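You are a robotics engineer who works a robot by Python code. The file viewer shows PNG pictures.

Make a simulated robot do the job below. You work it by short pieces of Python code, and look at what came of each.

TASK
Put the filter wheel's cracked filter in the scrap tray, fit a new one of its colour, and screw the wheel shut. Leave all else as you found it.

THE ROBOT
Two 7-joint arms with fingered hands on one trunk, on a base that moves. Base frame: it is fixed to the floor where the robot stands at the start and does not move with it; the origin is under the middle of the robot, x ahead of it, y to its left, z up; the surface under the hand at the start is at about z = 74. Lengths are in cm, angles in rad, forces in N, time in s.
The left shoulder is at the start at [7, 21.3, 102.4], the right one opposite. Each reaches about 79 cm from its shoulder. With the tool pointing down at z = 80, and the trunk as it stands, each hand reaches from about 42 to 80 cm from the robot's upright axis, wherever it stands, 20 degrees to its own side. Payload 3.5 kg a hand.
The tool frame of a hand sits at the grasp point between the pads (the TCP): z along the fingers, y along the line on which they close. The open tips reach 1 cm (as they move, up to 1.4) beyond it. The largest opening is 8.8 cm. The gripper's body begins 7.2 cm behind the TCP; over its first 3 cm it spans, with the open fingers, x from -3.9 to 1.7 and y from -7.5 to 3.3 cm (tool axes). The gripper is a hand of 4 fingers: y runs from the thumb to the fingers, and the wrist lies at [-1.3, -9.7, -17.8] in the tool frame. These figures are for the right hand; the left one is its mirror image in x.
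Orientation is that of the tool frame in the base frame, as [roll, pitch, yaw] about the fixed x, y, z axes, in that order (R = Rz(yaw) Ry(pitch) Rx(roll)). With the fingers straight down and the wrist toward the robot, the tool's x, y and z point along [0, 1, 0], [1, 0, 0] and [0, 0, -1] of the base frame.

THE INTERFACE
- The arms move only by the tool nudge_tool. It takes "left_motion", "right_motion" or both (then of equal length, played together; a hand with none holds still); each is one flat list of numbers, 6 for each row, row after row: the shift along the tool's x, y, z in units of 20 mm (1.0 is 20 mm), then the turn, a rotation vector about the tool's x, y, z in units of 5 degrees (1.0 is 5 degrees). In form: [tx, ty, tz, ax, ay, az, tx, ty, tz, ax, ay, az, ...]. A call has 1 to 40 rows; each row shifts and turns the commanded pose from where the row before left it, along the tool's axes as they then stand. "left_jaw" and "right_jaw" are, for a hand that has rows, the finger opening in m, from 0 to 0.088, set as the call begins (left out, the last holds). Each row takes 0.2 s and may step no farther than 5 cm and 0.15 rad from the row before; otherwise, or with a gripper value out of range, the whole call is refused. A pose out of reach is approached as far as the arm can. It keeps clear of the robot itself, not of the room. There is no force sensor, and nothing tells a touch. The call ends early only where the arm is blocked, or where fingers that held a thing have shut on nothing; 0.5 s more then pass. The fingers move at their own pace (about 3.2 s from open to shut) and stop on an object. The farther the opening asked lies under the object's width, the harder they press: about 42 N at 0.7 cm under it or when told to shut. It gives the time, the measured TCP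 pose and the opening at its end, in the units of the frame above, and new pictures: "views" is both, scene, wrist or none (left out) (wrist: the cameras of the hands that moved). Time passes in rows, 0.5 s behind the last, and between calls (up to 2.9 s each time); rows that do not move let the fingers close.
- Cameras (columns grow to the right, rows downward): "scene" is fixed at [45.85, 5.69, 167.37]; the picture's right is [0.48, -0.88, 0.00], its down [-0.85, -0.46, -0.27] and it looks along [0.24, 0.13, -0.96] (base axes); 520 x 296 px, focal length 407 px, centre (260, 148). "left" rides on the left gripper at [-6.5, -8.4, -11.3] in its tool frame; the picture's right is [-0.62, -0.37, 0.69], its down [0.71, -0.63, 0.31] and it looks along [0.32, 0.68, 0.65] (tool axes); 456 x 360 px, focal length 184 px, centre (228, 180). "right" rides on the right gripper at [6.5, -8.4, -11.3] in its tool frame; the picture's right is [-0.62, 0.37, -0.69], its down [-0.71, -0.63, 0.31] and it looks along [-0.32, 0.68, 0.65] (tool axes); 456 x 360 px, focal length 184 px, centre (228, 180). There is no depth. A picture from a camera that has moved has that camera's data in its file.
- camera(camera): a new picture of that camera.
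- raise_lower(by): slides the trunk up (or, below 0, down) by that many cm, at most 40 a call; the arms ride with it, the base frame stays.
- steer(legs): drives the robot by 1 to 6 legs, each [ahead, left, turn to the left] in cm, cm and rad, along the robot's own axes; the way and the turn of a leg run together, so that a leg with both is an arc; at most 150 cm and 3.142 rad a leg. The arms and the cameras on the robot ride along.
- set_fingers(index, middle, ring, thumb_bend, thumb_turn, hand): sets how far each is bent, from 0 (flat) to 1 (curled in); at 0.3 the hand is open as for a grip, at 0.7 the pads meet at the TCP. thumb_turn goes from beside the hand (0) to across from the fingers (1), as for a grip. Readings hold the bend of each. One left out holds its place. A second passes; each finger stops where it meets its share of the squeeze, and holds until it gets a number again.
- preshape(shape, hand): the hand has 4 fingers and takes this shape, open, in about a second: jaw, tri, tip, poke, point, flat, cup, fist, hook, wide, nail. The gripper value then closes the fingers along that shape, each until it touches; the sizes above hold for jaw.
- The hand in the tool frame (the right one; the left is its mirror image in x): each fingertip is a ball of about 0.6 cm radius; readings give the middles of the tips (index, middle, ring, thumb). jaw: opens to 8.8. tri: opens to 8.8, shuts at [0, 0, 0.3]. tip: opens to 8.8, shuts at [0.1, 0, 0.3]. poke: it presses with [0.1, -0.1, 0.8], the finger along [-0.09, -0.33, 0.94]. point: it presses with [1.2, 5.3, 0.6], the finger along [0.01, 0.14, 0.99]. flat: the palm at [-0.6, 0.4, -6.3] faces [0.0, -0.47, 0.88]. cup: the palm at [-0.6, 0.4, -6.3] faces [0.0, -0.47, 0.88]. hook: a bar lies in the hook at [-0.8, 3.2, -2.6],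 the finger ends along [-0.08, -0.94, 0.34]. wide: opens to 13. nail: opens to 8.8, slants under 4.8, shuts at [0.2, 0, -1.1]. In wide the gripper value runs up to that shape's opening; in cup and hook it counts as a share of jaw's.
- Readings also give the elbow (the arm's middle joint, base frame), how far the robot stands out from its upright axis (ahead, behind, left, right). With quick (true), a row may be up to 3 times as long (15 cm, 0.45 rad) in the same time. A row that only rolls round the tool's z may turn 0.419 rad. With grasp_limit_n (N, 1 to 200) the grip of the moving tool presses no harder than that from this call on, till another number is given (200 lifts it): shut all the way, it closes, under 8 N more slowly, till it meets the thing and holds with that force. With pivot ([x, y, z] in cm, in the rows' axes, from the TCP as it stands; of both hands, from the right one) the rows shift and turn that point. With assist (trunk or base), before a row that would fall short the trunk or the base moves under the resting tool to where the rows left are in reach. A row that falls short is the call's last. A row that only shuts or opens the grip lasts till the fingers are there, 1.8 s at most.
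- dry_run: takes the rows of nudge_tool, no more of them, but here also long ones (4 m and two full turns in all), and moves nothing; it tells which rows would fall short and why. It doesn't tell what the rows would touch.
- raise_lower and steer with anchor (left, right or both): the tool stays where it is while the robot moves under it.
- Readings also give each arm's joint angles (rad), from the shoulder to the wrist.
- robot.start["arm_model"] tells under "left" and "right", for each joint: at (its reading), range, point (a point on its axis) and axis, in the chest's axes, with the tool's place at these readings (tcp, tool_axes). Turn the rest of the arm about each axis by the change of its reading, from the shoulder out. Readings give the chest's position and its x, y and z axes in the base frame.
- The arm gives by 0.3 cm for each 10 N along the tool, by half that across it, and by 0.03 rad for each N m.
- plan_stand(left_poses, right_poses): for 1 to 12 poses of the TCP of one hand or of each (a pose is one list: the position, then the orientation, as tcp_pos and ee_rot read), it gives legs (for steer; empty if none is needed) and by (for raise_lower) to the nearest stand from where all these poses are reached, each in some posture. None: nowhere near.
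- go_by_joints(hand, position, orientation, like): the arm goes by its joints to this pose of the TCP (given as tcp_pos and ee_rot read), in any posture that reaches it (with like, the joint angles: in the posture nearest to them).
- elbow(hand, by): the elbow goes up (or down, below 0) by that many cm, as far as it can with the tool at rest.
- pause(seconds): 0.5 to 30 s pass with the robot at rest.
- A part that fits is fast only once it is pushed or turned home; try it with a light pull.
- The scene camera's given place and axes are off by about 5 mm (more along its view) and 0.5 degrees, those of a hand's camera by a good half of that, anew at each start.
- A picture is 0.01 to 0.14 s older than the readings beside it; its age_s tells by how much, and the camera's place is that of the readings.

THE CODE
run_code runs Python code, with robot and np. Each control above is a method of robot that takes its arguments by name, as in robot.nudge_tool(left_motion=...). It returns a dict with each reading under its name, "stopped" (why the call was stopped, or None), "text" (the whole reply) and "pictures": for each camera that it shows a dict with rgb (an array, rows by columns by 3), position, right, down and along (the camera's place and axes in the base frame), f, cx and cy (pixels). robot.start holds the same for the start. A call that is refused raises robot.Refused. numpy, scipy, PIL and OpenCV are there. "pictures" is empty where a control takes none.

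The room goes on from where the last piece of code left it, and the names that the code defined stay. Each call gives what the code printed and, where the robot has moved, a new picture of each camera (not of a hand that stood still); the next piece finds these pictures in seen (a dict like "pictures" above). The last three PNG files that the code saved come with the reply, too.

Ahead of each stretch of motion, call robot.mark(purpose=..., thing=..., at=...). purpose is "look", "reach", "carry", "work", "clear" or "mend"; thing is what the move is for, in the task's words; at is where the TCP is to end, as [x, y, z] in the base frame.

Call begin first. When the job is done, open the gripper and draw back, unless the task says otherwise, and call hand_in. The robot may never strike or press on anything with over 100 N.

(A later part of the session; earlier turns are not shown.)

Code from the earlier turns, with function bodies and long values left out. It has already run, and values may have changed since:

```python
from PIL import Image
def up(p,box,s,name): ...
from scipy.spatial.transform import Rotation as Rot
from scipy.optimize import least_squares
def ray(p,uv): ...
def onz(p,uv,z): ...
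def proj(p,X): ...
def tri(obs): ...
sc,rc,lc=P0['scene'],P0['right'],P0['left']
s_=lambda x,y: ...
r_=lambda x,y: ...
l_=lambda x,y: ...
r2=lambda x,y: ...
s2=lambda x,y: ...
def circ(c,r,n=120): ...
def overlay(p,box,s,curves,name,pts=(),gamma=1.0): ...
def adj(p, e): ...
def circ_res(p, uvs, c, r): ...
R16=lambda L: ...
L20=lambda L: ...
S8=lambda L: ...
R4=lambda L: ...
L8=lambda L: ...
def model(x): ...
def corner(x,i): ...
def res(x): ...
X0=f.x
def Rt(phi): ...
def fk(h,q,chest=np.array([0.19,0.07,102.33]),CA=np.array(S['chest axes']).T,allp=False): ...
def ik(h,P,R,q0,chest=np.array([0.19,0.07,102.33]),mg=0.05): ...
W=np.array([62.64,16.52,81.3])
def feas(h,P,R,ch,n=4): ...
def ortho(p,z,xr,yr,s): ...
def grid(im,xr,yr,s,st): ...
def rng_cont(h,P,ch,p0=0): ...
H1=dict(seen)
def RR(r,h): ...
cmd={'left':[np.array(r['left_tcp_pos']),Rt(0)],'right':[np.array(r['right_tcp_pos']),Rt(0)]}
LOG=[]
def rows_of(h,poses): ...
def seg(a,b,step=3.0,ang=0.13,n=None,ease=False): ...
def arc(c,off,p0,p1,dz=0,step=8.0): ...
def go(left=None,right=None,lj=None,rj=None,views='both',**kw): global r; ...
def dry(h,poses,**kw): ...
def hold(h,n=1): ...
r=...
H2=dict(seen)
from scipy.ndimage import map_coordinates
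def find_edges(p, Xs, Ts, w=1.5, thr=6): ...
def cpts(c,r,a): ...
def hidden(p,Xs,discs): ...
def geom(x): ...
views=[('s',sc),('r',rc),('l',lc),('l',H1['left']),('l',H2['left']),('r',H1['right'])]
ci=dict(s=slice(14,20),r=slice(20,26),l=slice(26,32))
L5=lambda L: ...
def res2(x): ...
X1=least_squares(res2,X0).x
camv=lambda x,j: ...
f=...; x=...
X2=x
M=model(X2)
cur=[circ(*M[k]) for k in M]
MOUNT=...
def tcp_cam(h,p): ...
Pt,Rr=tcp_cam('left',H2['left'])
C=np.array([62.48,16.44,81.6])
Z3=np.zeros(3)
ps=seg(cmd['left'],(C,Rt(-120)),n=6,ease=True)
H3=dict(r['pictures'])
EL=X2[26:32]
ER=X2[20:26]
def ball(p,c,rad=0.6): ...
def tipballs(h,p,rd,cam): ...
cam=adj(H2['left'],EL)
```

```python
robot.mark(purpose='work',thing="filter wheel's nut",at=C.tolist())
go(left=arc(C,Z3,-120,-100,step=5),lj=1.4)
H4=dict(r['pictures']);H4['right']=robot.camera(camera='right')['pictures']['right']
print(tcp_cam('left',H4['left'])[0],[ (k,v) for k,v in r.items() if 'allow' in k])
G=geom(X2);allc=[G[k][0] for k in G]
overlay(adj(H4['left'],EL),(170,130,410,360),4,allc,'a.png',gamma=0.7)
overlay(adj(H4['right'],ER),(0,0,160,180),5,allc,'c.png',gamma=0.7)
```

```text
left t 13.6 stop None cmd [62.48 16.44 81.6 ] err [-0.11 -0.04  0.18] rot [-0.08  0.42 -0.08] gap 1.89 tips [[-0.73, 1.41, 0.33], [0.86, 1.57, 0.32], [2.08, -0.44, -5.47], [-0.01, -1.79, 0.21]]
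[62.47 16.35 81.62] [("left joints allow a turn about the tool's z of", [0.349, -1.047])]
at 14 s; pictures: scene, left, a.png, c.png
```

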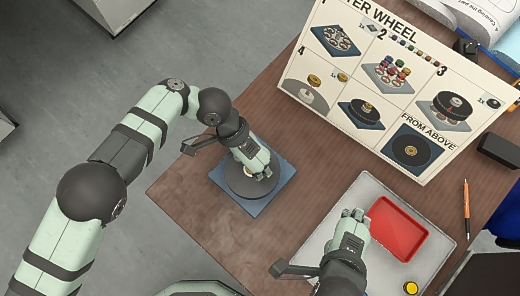

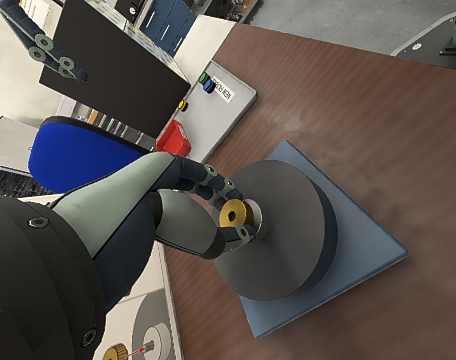

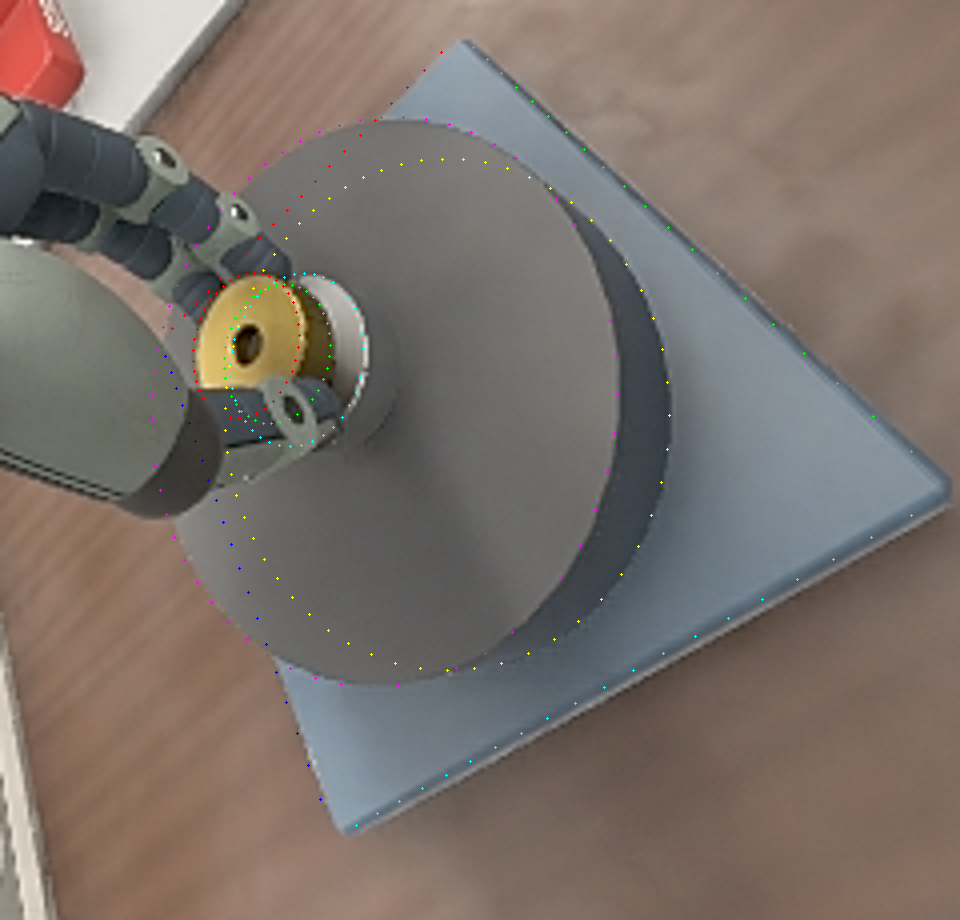

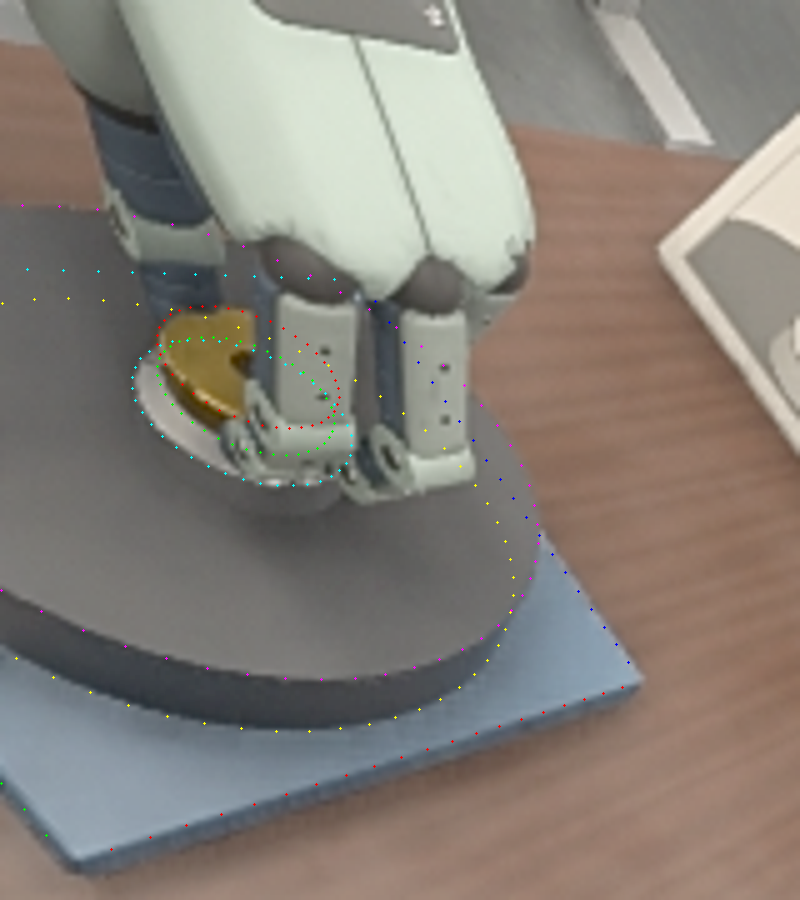

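```python
go(left=arc(C,Z3,-100,60,dz=0.08,step=8));C=C+[0,0,0.08];TURN=180
H5=dict(r['pictures']);H5['right']=robot.camera(camera='right')['pictures']['right']
print(tcp_cam('left',H5['left'])[0],[ (k,v) for k,v in r.items() if 'allow' in k],r['left_joint angles'])
overlay(adj(H5['left'],EL),(170,130,410,360),4,allc,'a.png',gamma=0.7)
overlay(adj(H5['right'],ER),(0,0,160,180),5,allc,'c.png',gamma=0.7)
def strip(ps,box,s,name,gamma=0.6):
    ims=[np.array(Image.fromarray(p['rgb']).crop(box).resize(((box[2]-box[0])*s,(box[3]-box[1])*s),Image.BICUBIC)) for p in ps]
    Image.fromarray((255*(np.hstack(ims)/255.)**gamma).astype('u1')).save(name)
strip([H3['left'],H4['left'],H5['left']],(212,185,272,250),8,'b.png')
```

```text
left t 18.0 stop None cmd [62.48 16.44 81.68] err [ 0.13 -0.11  0.17] rot [-0.11 -0.26 -0.11] gap 1.87 tips [[-0.54, 1.53, 0.32], [0.58, 1.69, 0.39], [2.08, -0.44, -5.47], [-0.13, -1.82, 0.32]]
[62.76 16.36 81.75] [("left joints allow a turn about the tool's z of", [3.84, 0.0])] [2.145, -0.309, 0.628, 1.307, 1.21, -0.435, 0.853]
at 18 s; pictures: scene, left, a.png, c.png, b.png
```

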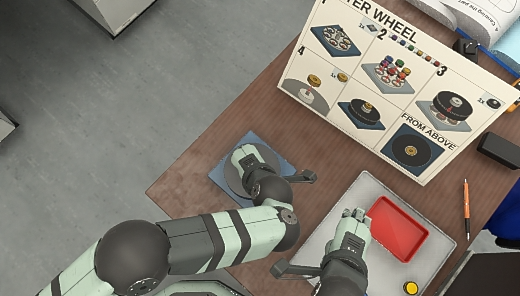

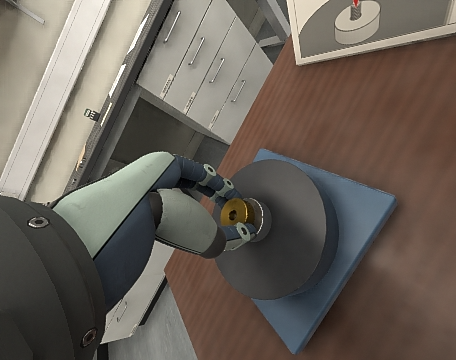

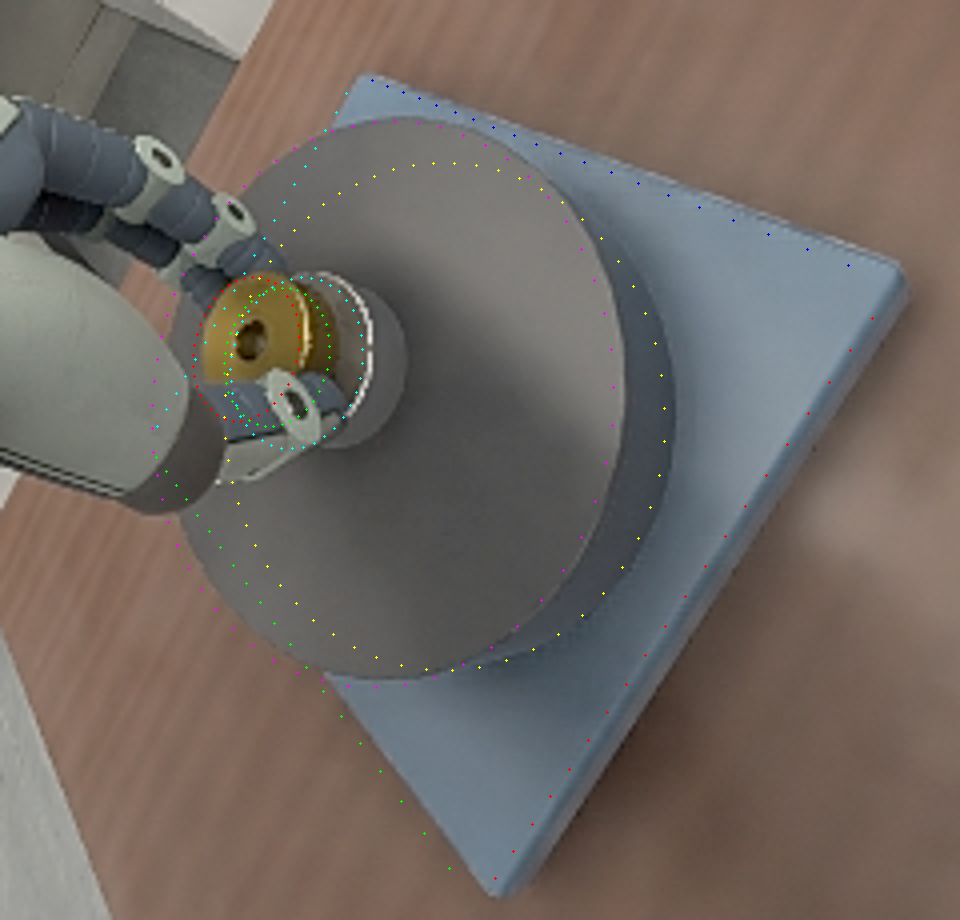

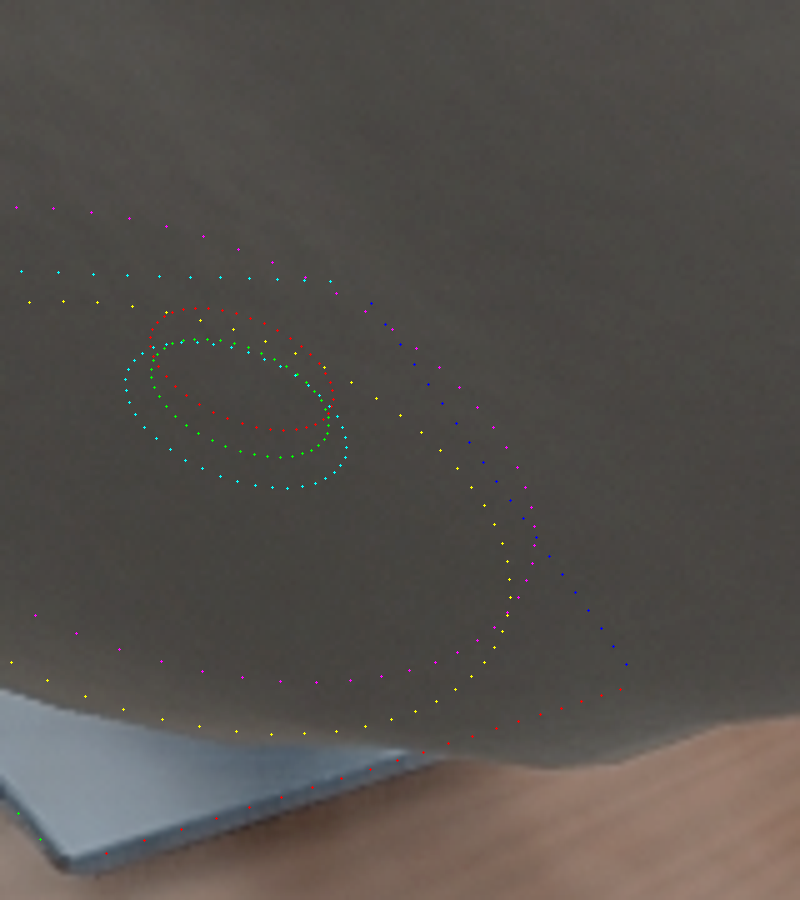

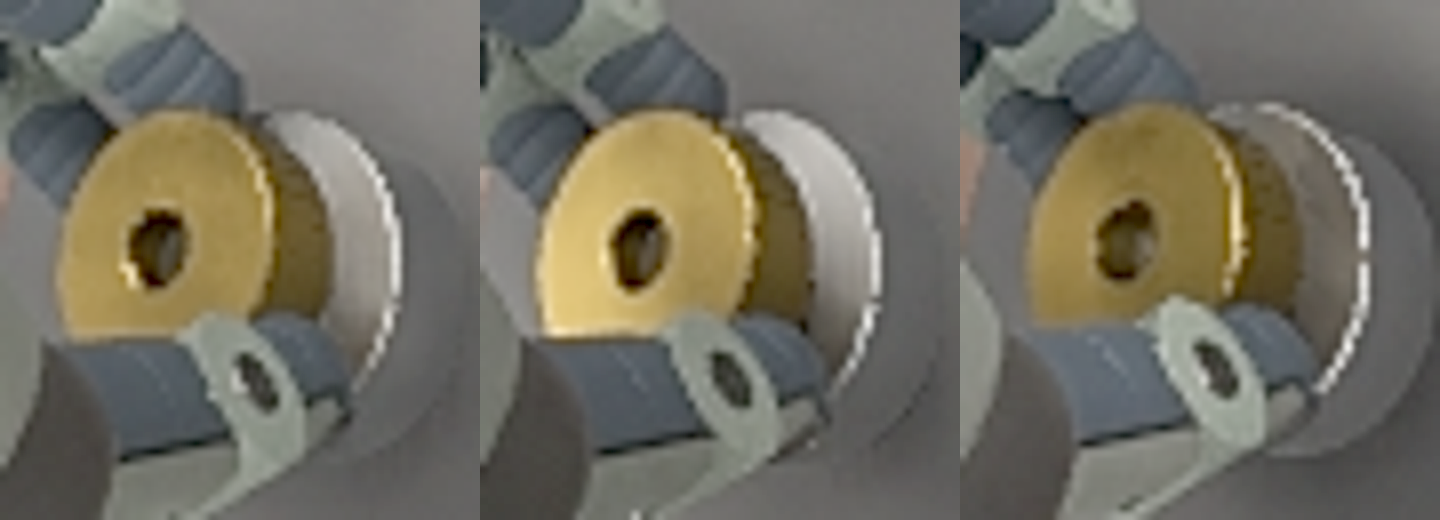

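```python
print(tcp_cam('right',H5['right'])[0],tcp_cam('right',H4['right'])[0],tcp_cam('right',H3['right'])[0],r['chest position'],r['chest axes'])
P_,R_,pts=fk('left',r['left_joint angles'],np.array(r['chest position']),allp=True);print(np.array(pts),H5['right']['position'])
def fit_view(p,e,x,keys,mask=None,w0=2.5,name=None,box=None,s=8):
    # fits shift of whole (3) + yaw, nut dz
    cam=adj(p,e);y=np.zeros(5)
    def xx(y):
        z=x.copy();z[0]+=y[0];z[1]+=y[1];z[[2,4,5,7,8,10,11]]+=y[2];z[13]+=y[3];z[[2,4]]+=y[4];return z
    for w in (w0,1.5,1.0):
        G=geom(xx(y));M=model(xx(y));E=[]
        for k in keys:
            Xs,Ts=G[k];v=~hidden(cam,Xs,[M[m] for m in M if m!='knobB'])
            if mask is not None: v&=~mask(proj(cam,Xs))
            vis=np.where(v)[0]
            if len(vis)==0:continue
            idx,uv,n=find_edges(cam,Xs[vis],Ts[vis],w)
            if len(idx):E.append((k,vis[idx],uv,n))
        def rs(y):
            G=geom(xx(y));return np.concatenate([((proj(cam,G[k][0][i])-uv)*n).sum(1) for k,i,uv,n in E]+[y*0.1])
        y=least_squares(rs,y,loss='cauchy',f_scale=0.3).x
    if name:
        G=geom(xx(y));overlay(cam,box,s,[G[k][0] for k in G],name,gamma=0.6)
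    return y
ALL=['nutT','nutB','knobT','covT','covB','e0','e1','e2','e3']
mL=lambda uv:(uv[:,0]<217)|((uv[:,1]>223)&(uv[:,0]<258)&(uv[:,1]<262))
np.set_printoptions(precision=3)
for H in (H2,H3,H4,H5): print(fit_view(H['left'],EL,X2,ALL,mL,name='a.png',box=(205,180,285,250),s=12))
```

```text
[56.08 -4.54 95.18] [55.97 -4.48 95.19] [55.99 -4.44 95.2 ] [7.56, 8.42, 102.36] [[1.0, 0.0, -0.005], [0.0, 1.0, 0.0017], [0.005, -0.0017, 1.0]]
[[ 14.28  22.87 102.38]
 [ 14.28  29.62 102.37]
 [ 21.36  26.92 106.96]
 [ 38.72  19.03 115.4 ]
 [ 51.55   4.87 103.81]
 [ 56.35   8.5   99.8 ]
 [ 58.05  11.34  95.41]] [ 47.71   1.95 106.51]
[-0.     0.012  0.031  0.022 -0.013]
[-0.038 -0.002 -0.067  0.022 -0.009]
[ 0.014 -0.021 -0.168  0.001 -0.009]
[ 0.197 -0.08  -0.152  0.015  0.041]
at 18 s; pictures: a.png
```

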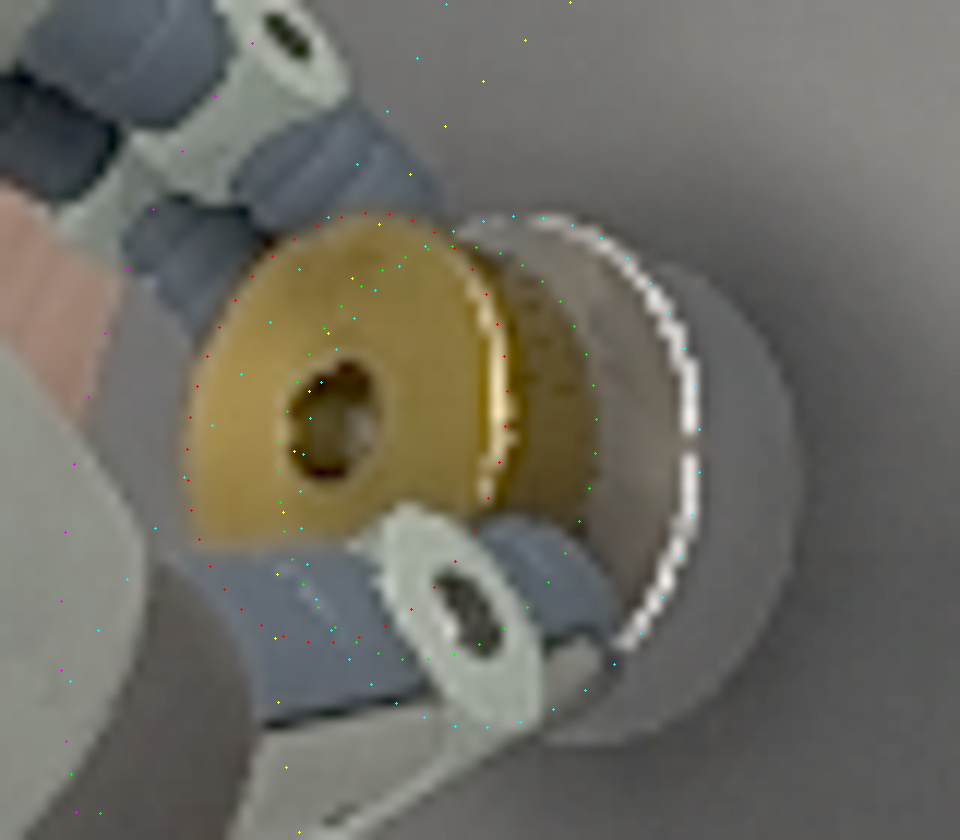

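```python
def corr(phi): return np.array([np.interp(phi,[-120,60],[0.17,-0.10]),0,0])
def pose_n(phi,z): return (np.array([62.48,16.44,z])+corr(phi),Rt(phi))
def swing(p0,p1,z1,fast=18):
    # open-finger swing: eased, shifts only in slow rows
    s=np.sign(p1-p0);P=cmd['left'][0];P1=pose_n(p1,z1)[0]
    a=p0+s*8;b=p1-s*11;n=int(np.ceil(abs(b-a)/fast));Pm=(P+P1)/2
    return [(Pm,Rt(a))]+[(Pm,Rt(a+(b-a)*t)) for t in np.arange(1,n+1)/n]+[((Pm+P1)/2,Rt(p1-s*3)),(P1,Rt(p1))]
def stroke(p0,p1,z0,z1,step=8.5):
    n=int(np.ceil(abs(p1-p0)/step));return [pose_n(p0+(p1-p0)*t,z0+(z1-z0)*t) for t in np.arange(1,n+1)/n]
RS=(np.array([60,-10,90.]),Rt(35))
dry('right',seg(cmd['right'],RS))
for p in (-130,-140,-150,-160): dry('left',swing(60,p,81.6))
```

```text
every row is in reach
right fingertips at the last pose, as now bent (base frame): [[63.5, -6.8, 89.8], [64.3, -7.9, 89.7], [65.2, -9.1, 90.0], [55.6, -12.9, 89.9]]
every row is in reach
left fingertips at the last pose, as now bent (base frame): [[61.2, 15.7, 81.3], [61.9, 14.8, 81.2], [64.5, 15.4, 87.1], [63.7, 17.9, 81.3]]
every row is in reach
left fingertips at the last pose, as now bent (base frame): [[61.0, 15.9, 81.3], [61.7, 14.9, 81.2], [64.2, 15.1, 87.1], [63.9, 17.7, 81.3]]
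every row is in reach
left fingertips at the last pose, as now bent (base frame): [[61.0, 16.2, 81.3], [61.4, 15.1, 81.2], [64.0, 14.8, 87.1], [64.1, 17.4, 81.3]]
every row is in reach
left fingertips at the last pose, as now bent (base frame): [[61.0, 16.5, 81.3], [61.2, 15.3, 81.2], [63.7, 14.6, 87.1], [64.2, 17.1, 81.3]]
at 18 s; pictures: scene
```

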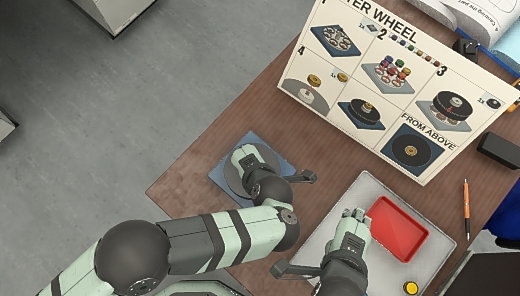

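```python
ZN=81.62
robot.mark(purpose='reach',thing="filter wheel's nut",at=pose_n(-140,ZN)[0].tolist())
ps=swing(60,-140,ZN)
go(left=hold('left')+ps,right=hold('right')+seg(cmd['right'],RS,n=len(ps),ease=True),lj=4.3)
H6=dict(r['pictures'])
print(tcp_cam('left',H6['left'])[0],r['left_joint angles'],tcp_cam('right',H6['right'])[0])
print(fit_view(H6['left'],EL,X2,ALL,mL,name='a.png',box=(205,180,285,250),s=12))
uv=proj(H6['right'],W).astype(int)
print(fit_view(H6['right'],ER,X2,ALL,None,name='b.png',box=(uv[0]-50,uv[1]-40,uv[0]+50,uv[1]+50),s=10))
```

```text
left t 23.1 stop None cmd [62.65 16.44 81.62] err [-0.06 -0.02  0.05] rot [-0.008  0.187  0.325] gap 4.4 tips [[-0.82, 2.79, 0.35], [0.69, 2.76, 0.27], [2.05, -0.5, -4.71], [-0.02, -3.04, 0.25]]
right t 23.1 stop None cmd [ 60. -10.  90.] err [-0.37 -0.01  0.02] rot [0.113 0.038 0.077] gap 8.77 tips [[0.59, 4.96, 0.22], [-0.96, 5.0, 0.31], [-2.28, 5.02, 0.0], [0.02, -5.01, 0.14]]
[62.753 16.393 81.721] [1.763, 0.059, 0.506, 0.625, -0.49, -1.628, -1.775] [59.535 -9.957 90.153]
[ 0.065  0.052 -0.024 -0.003  0.06 ]
[-0.014 -0.019  0.004  0.01   0.037]
at 23 s; pictures: scene, right, left, a.png, b.png
```

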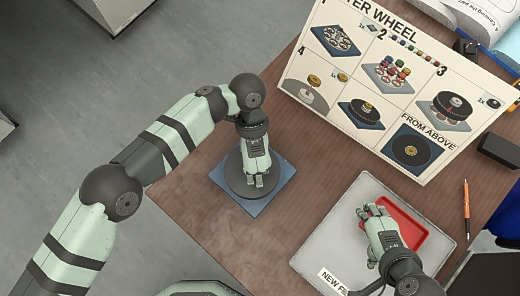

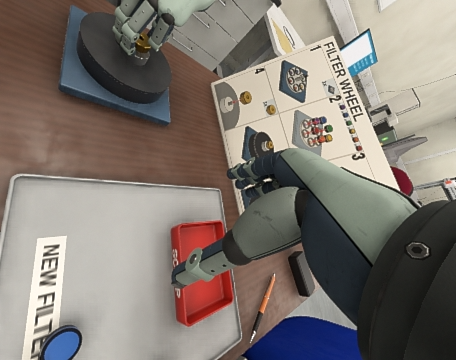

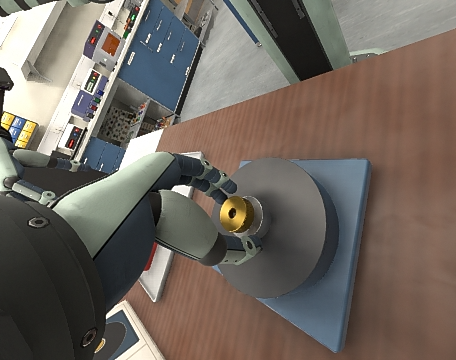

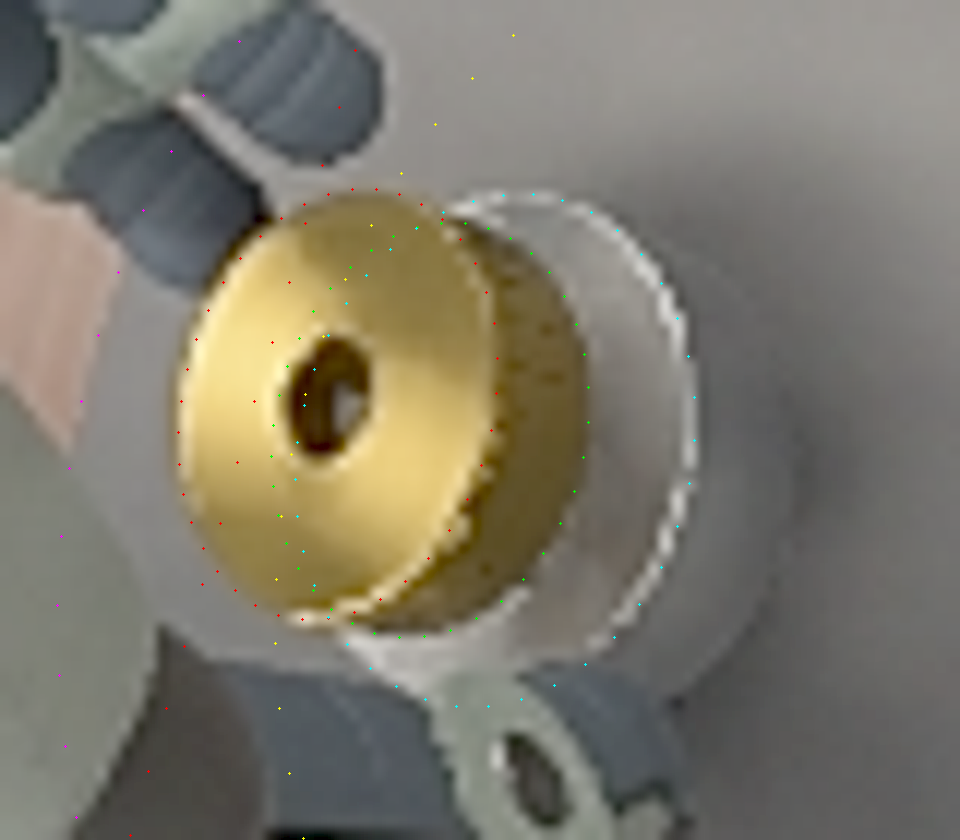

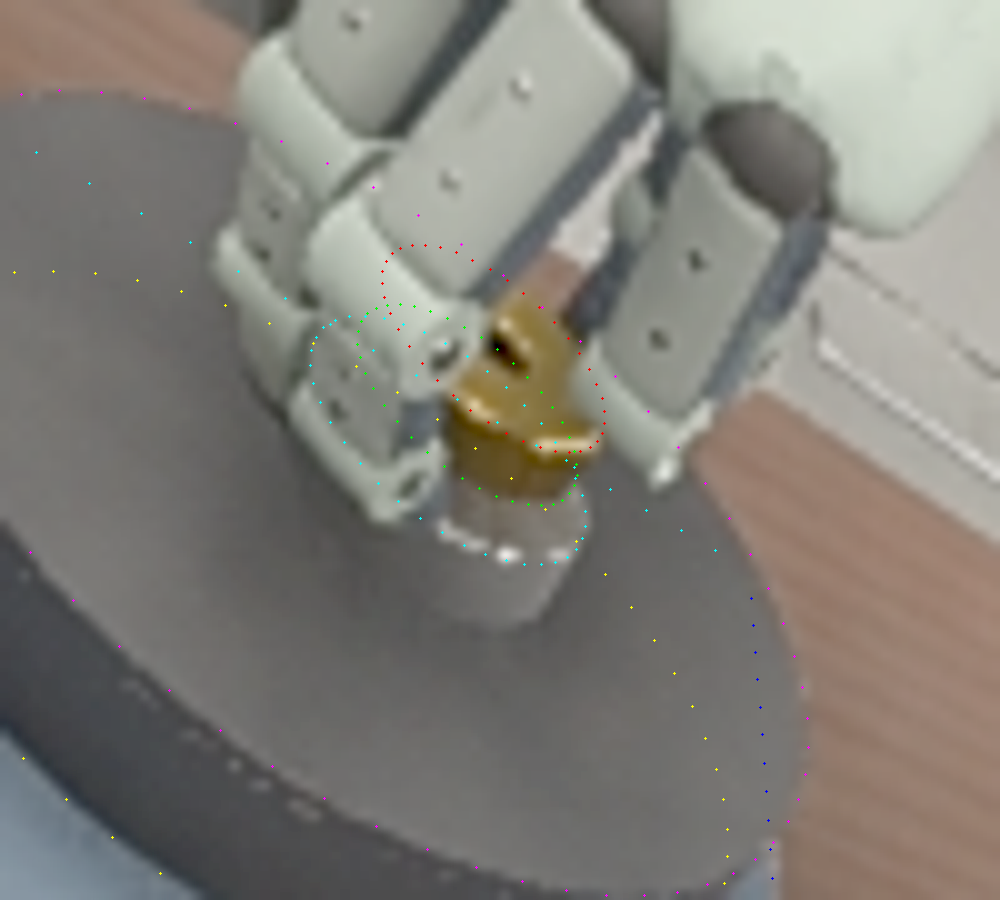

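```python
def corr(phi): return np.array([np.interp(phi,[-140,60],[0.10,-0.08]),0.02,0])
import io,contextlib
def quiet(f,*a,**k):
    b=io.StringIO()
    with contextlib.redirect_stdout(b): o=f(*a,**k)
    if r['stopped']: print(b.getvalue());raise RuntimeError('stopped')
    return o
def nut_meas(dz,name=None):
    x=X2.copy();x[[2,4]]+=dz;p=r['pictures']['left']
    y=fit_view(p,EL,x,ALL,mL,name=name,box=(205,180,285,250),s=12);y[4]+=dz
    print('  turn',TURN,'t',r['t'],'tcp',tcp_cam('left',p)[0],'gap',r['left_finger_gap'],'fit',y,'tipz',[r['left_fingertips'][i][2] for i in (0,1,3)]);PICS.append((TURN,p));return y
PICS=[];PITCH=0.125;NZ=0.06
def unscrew(bias=0.1):
    global TURN,NZ
    z0=cmd['left'][0][2];ps=stroke(-140,60,z0,z0+PITCH*200/360+bias)
    robot.mark(purpose='work',thing="filter wheel's nut",at=ps[-1][0].tolist())
    quiet(go,left=hold('left')+ps,lj=1.4,grasp_limit_n=15,views='wrist');TURN+=200;NZ+=PITCH*200/360
    return nut_meas(NZ,'a.png')
def back():
    ps=swing(60,-140,81.58+NZ)
    robot.mark(purpose='reach',thing="filter wheel's nut",at=ps[-1][0].tolist())
    quiet(go,left=hold('left')+ps,lj=4.3,views='wrist')
    return nut_meas(NZ,'b.png')
unscrew();back();unscrew()
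```

```text
turn 380 t 29.2 tcp [62.52  16.302 81.79 ] gap 2.33 fit [ 0.211 -0.113 -0.057  0.002  0.119] tipz [0.22, 0.28, 0.08]
  turn 380 t 33.9 tcp [62.569 16.443 81.74 ] gap 4.26 fit [ 0.059  0.143 -0.19  -0.003  0.137] tipz [0.25, 0.4, 0.19]
  turn 580 t 40.2 tcp [62.717 16.321 82.031] gap 2.07 fit [ 0.272 -0.159 -0.053  0.004  0.201] tipz [0.35, 0.3, 0.23]
at 40 s; pictures: scene, left, b.png, a.png
```

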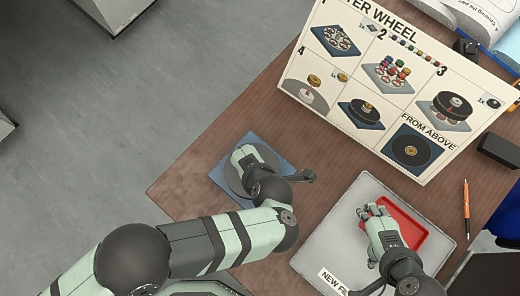

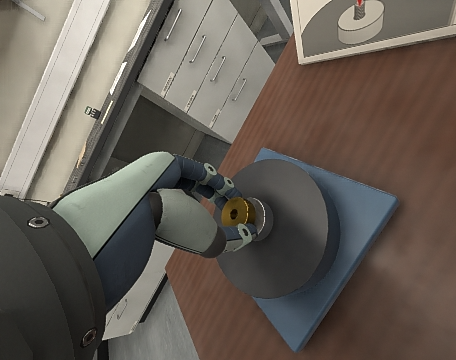

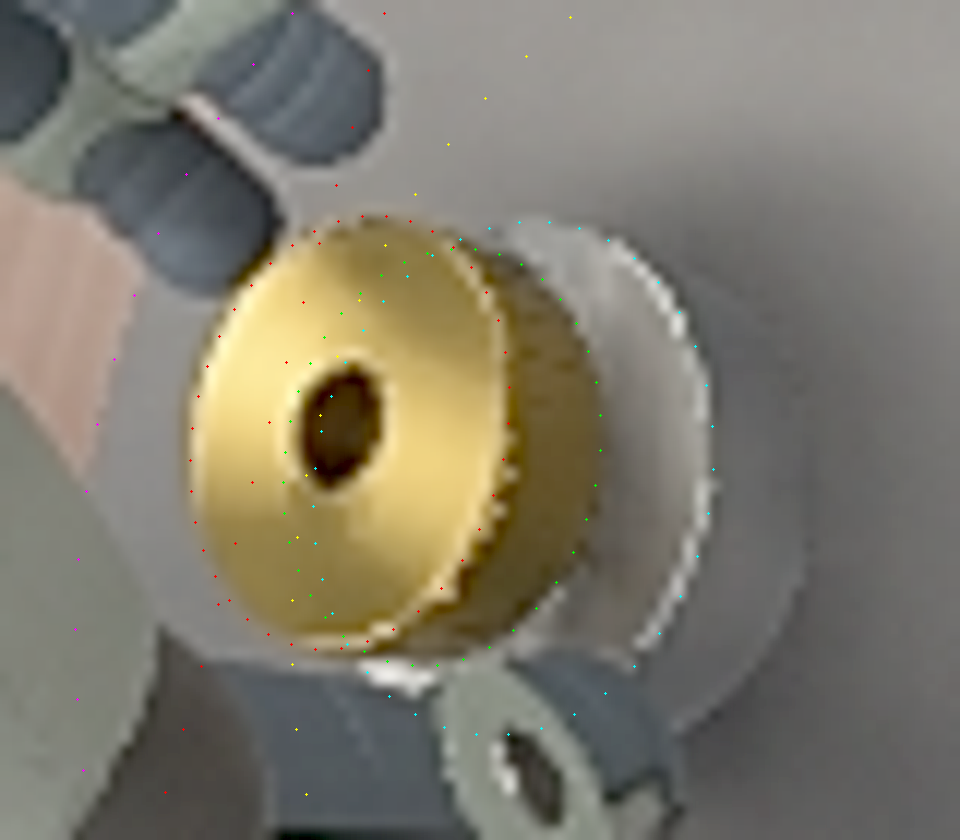

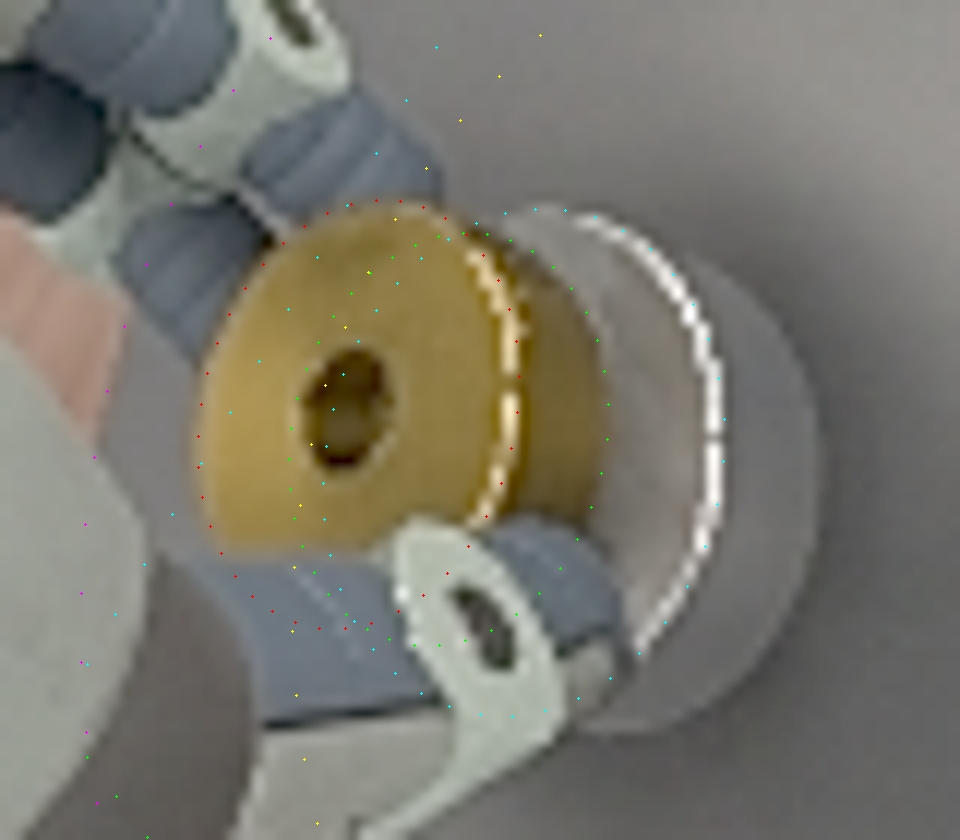

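```python
for k in range(3):
    y=back()
    if abs(y[4]-NZ)>0.05: print('differs',NZ);break
    y=unscrew(0.2)
    print('pred',NZ)
    if abs(y[4]-NZ)>0.05 or abs(y[3])>0.04:break
```

```text
turn 580 t 44.7 tcp [62.604 16.443 82.046] gap 4.33 fit [0.064 0.064 0.023 0.015 0.202] tipz [0.35, 0.33, 0.32]
  turn 780 t 51.0 tcp [62.495 16.319 82.061] gap 1.99 fit [ 0.202 -0.137 -0.114  0.003  0.274] tipz [0.35, 0.36, 0.18]
pred 0.2683333333333333
  turn 780 t 55.4 tcp [62.653 16.502 81.943] gap 4.29 fit [ 0.16   0.106 -0.125 -0.007  0.293] tipz [0.29, 0.32, 0.36]
  turn 980 t 61.4 tcp [62.62  16.248 82.148] gap 2.21 fit [ 0.242 -0.17  -0.062  0.007  0.333] tipz [0.27, 0.3, 0.19]
pred 0.33777777777777773
  turn 980 t 65.8 tcp [62.526 16.465 81.826] gap 4.33 fit [ 0.071  0.109 -0.25  -0.006  0.332] tipz [0.3, 0.31, 0.31]
  turn 1180 t 72.1 tcp [62.57  16.38  82.096] gap 2.26 fit [ 0.28  -0.03  -0.207  0.005  0.41 ] tipz [0.3, 0.27, 0.22]
pred 0.40722222222222215
at 72 s; pictures: scene, b.png, a.png
```

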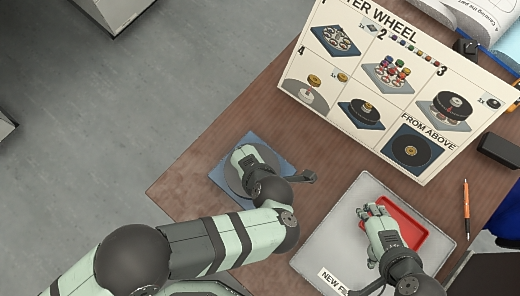

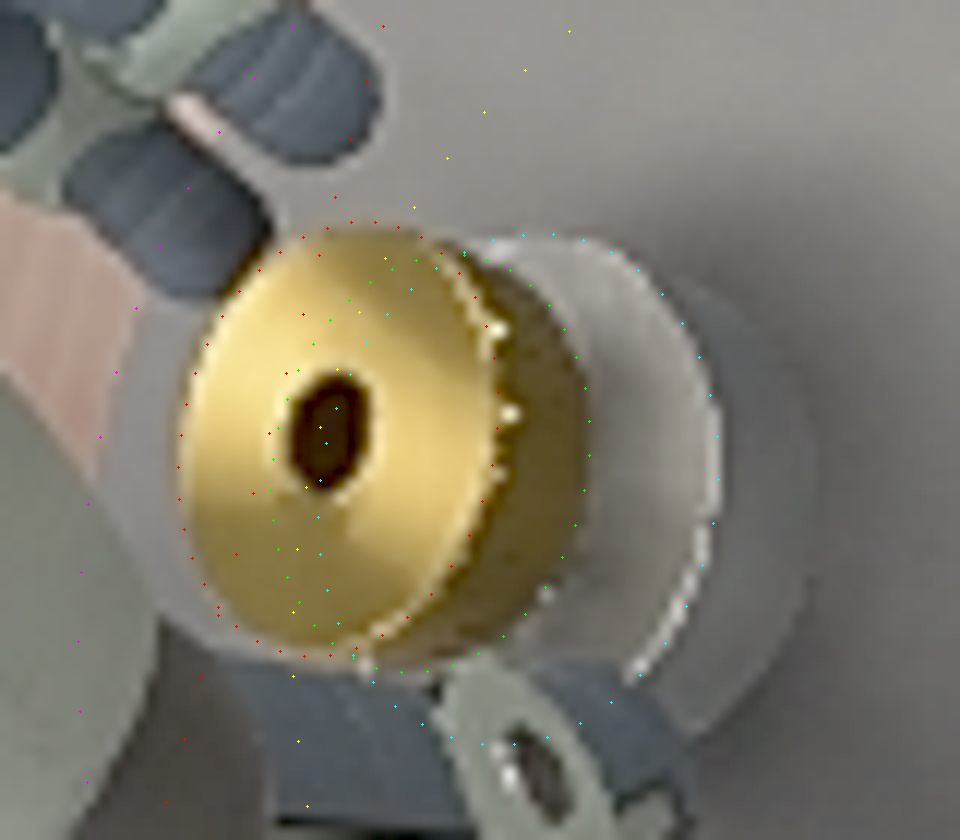

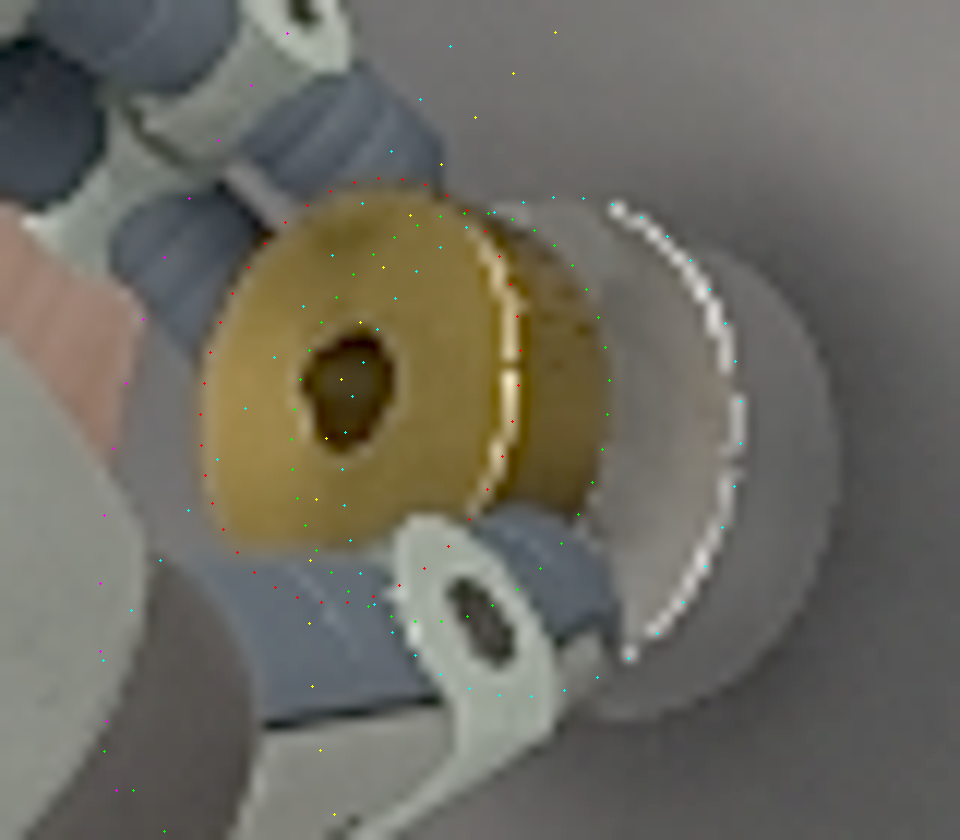

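```python
def corr(phi): return np.array([np.interp(phi,[-140,60],[0.12,0.0]),np.interp(phi,[-140,60],[0.05,0.02]),0])
for k in range(4):
    y=back()
    if abs(y[4]-NZ)>0.045: print('differs',NZ);break
    y=unscrew(0.2)
    print('pred',NZ)
    if abs(y[4]-NZ)>0.04 or abs(y[3])>0.04:break
```

```text
turn 1180 t 76.6 tcp [62.373 16.559 81.993] gap 4.3 fit [ 0.032  0.198 -0.096 -0.004  0.401] tipz [0.33, 0.29, 0.22]
  turn 1380 t 82.8 tcp [62.721 16.37  82.145] gap 2.08 fit [ 0.266 -0.108 -0.141  0.019  0.477] tipz [0.3, 0.49, 0.18]
pred 0.47666666666666657
  turn 1380 t 87.2 tcp [62.573 16.525 82.008] gap 4.27 fit [ 0.142  0.117 -0.144 -0.008  0.472] tipz [0.26, 0.3, 0.31]
  turn 1580 t 93.4 tcp [62.569 16.381 82.35 ] gap 2.03 fit [ 0.253 -0.105 -0.131  0.02   0.795] tipz [0.32, 0.44, 0.23]
pred 0.546111111111111
at 93 s; pictures: scene, b.png, a.png
```

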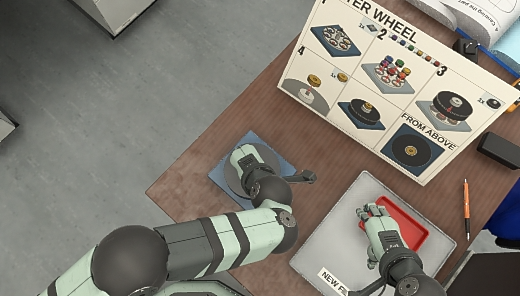

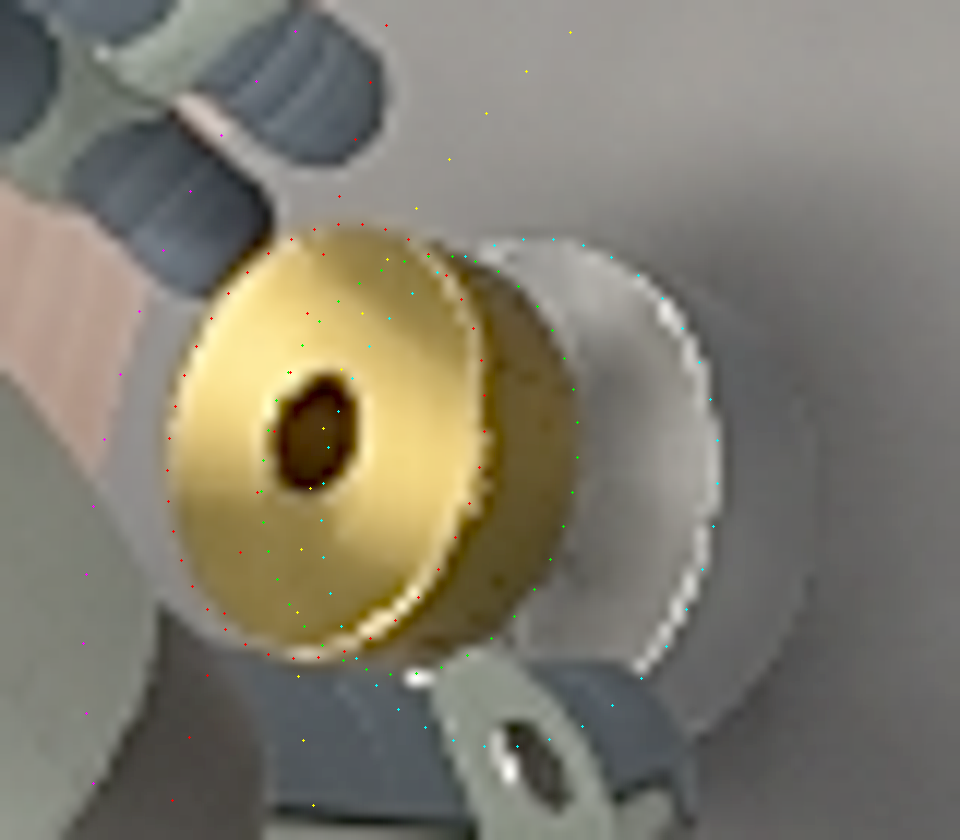

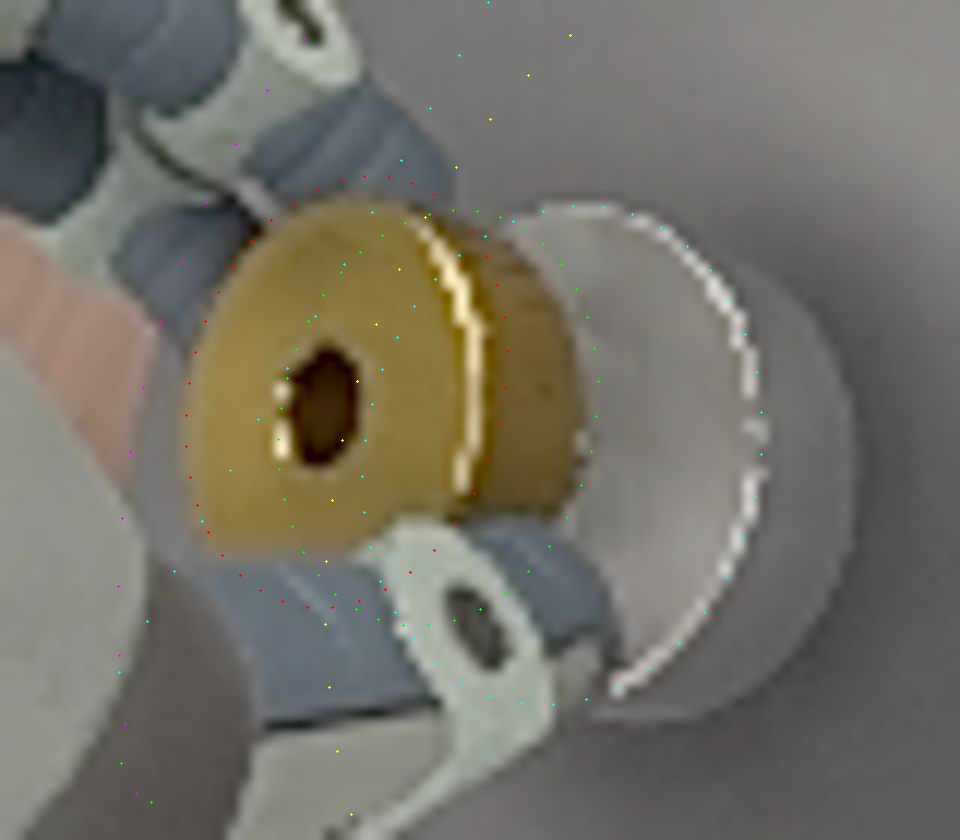

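```python
def toolcam(h,p,e):
    q=dict(p);q['position']=MOUNT[h][0];q['right'],q['down'],q['along']=MOUNT[h][1].T;return adj(q,e)
def body_circ(y,zoff,rad,a):
    # y: centre(3) + tilt(2); circle offset zoff along body z
    Rb=Rot.from_rotvec([y[3],y[4],0]).as_matrix();Xs,Ts=cpts([0,0,zoff],rad,a);return Xs@Rb.T+y[:3],Ts@Rb.T
def fit_body(cam,y,circs,mask=None,ws=(2.5,1.5,1.0),name=None,box=None,s=12,fix_tilt=None,n=60,gamma=0.6):
    # circs: (zoff,rad,mode) mode 'all'|'near'|'far'
    a=np.linspace(0,2*np.pi,n,endpoint=False);y=np.array(y,float);y0=y.copy()
    for w in ws:
        E=[]
        for zo,rad,mode in circs:
            Xs,Ts=body_circ(y,zo,rad,a);c=Xs.mean(0);v=np.ones(n,bool)
            f=((Xs-c)*(cam['position']-Xs)).sum(1)/rad/np.linalg.norm(cam['position']-c)
            if mode=='near':v&=f>0.1
            if mode=='far':v&=f<-0.05
            if mask is not None:v&=~mask(proj(cam,Xs))
            vis=np.where(v)[0]
            if len(vis)==0:continue
            idx,uv,nn=find_edges(cam,Xs[vis],Ts[vis],w)
            if len(idx):E.append((zo,rad,a[vis[idx]],uv,nn))
        rs=lambda y:np.concatenate([((proj(cam,body_circ(y,zo,rad,aa)[0])-uv)*nn).sum(1) for zo,rad,aa,uv,nn in E]+[(y-y0)*(fix_tilt if fix_tilt is not None else 0.01)])
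        f=least_squares(lambda y:(lambda e:np.r_[0.3*np.sign(e[:-5])*np.sqrt(np.log1p((e[:-5]/0.3)**2)),e[-5:]])(rs(y)),y);y=f.x
    if name: overlay(cam,box,s,[body_circ(y,zo,rad,a)[0] for zo,rad,m in circs],name,gamma=gamma)
    return y
NUT=[(0,1.5,'all'),(1.0,1.5,'near'),(0,0.41,'all')]
for T,p in PICS[-5:]:
    y=fit_body(toolcam('left',p,EL),[-0.1,0,-0.25,0,0],NUT,mL,name='a.png',box=(205,180,285,250));print(T,y[:3],np.degrees(y[3:]))
print(cmd['left'][0],r['left_fingertips'])
PN_FREE=cmd['left'][0].copy()
```

```text
1180 [-0.21   0.11  -0.145] [-0.52   0.663]
1180 [ 0.06  -0.249 -0.411] [0.639 0.632]
1380 [-0.124 -0.002 -0.223] [-0.294  1.101]
1380 [ 0.    -0.195 -0.485] [1.554 0.932]
1580 [-0.063  0.033 -0.328] [ 0.291 -4.14 ]
[62.48  16.46  82.326] [[-0.84, 1.57, 0.32], [0.67, 1.72, 0.44], [2.03, -0.29, -5.49], [-0.15, -1.77, 0.23]]
at 93 s; pictures: a.png
```

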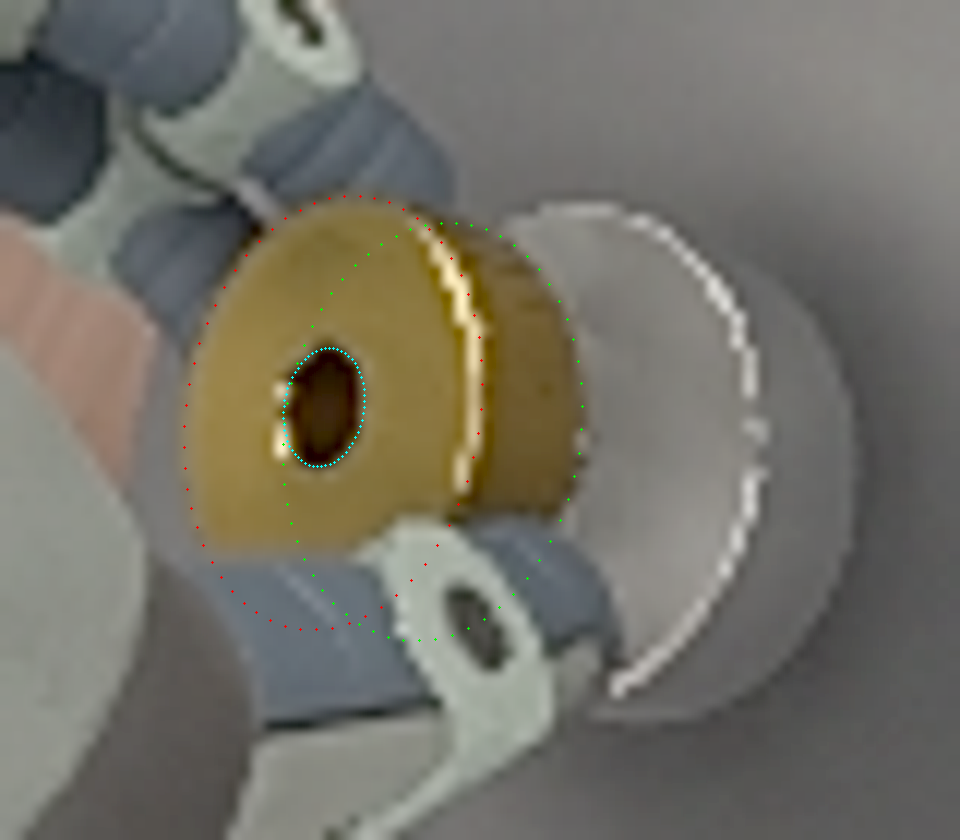

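```python
from scipy.interpolate import CubicSpline,PchipInterpolator
def path(h,pts,R2,n,rot=(0,1)):
    # smooth path through pts (pchip), eased; rotation between fractions rot of the way
    P0_,R0=cmd[h];pts=np.vstack([P0_]+[np.array(p,float) for p in pts]);s=np.r_[0,np.cumsum(np.linalg.norm(np.diff(pts,axis=0),axis=1))];s/=s[-1]
    sp=PchipInterpolator(s,pts);w=Rot.from_matrix(R0.T@R2).as_rotvec();ts=np.arange(1,n+1)/n;te=ts*ts*(3-2*ts);o=[]
    for t in te:
        u=np.clip((t-rot[0])/(rot[1]-rot[0]),0,1);o.append((sp(t),R0@Rot.from_rotvec(w*u).as_matrix()))
    return o
LW=np.array([60,35,88.])
robot.mark(purpose='carry',thing="filter wheel's nut",at=LW.tolist())
go(left=seg(cmd['left'],(PN_FREE+[0,0,1.5],Rt(60)),n=5))
p=r['pictures']['left'];H7=dict(r['pictures'])
y=fit_body(toolcam('left',p,EL),[-0.1,0,-0.3,0,-0.07],NUT,mL,name='a.png',box=(205,180,295,260),s=10);print(y[:3],np.degrees(y[3:]))
print(fit_view(p,EL,X2,ALL[2:],mL))
p=H7['right']=robot.camera(camera='right')['pictures']['right'];uv=proj(p,W).astype(int)
overlay(p,(uv[0]-50,uv[1]-40,uv[0]+50,uv[1]+50),10,[],'b.png',gamma=0.6)
```

```text
left t 94.9 stop None cmd [62.48  16.46  83.826] err [-0.13  -0.06  -0.106] rot [-0.121  0.202 -0.114] gap 2.03 tips [[-0.83, 1.47, 0.26], [0.67, 1.72, 0.44], [2.03, -0.29, -5.49], [0.0, -1.8, 0.28]]
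[-0.016 -0.073 -0.419] [1.6   0.446]
[ 0.331 -0.016 -0.12   0.003  0.   ]
at 95 s; pictures: scene, left, a.png, b.png
```

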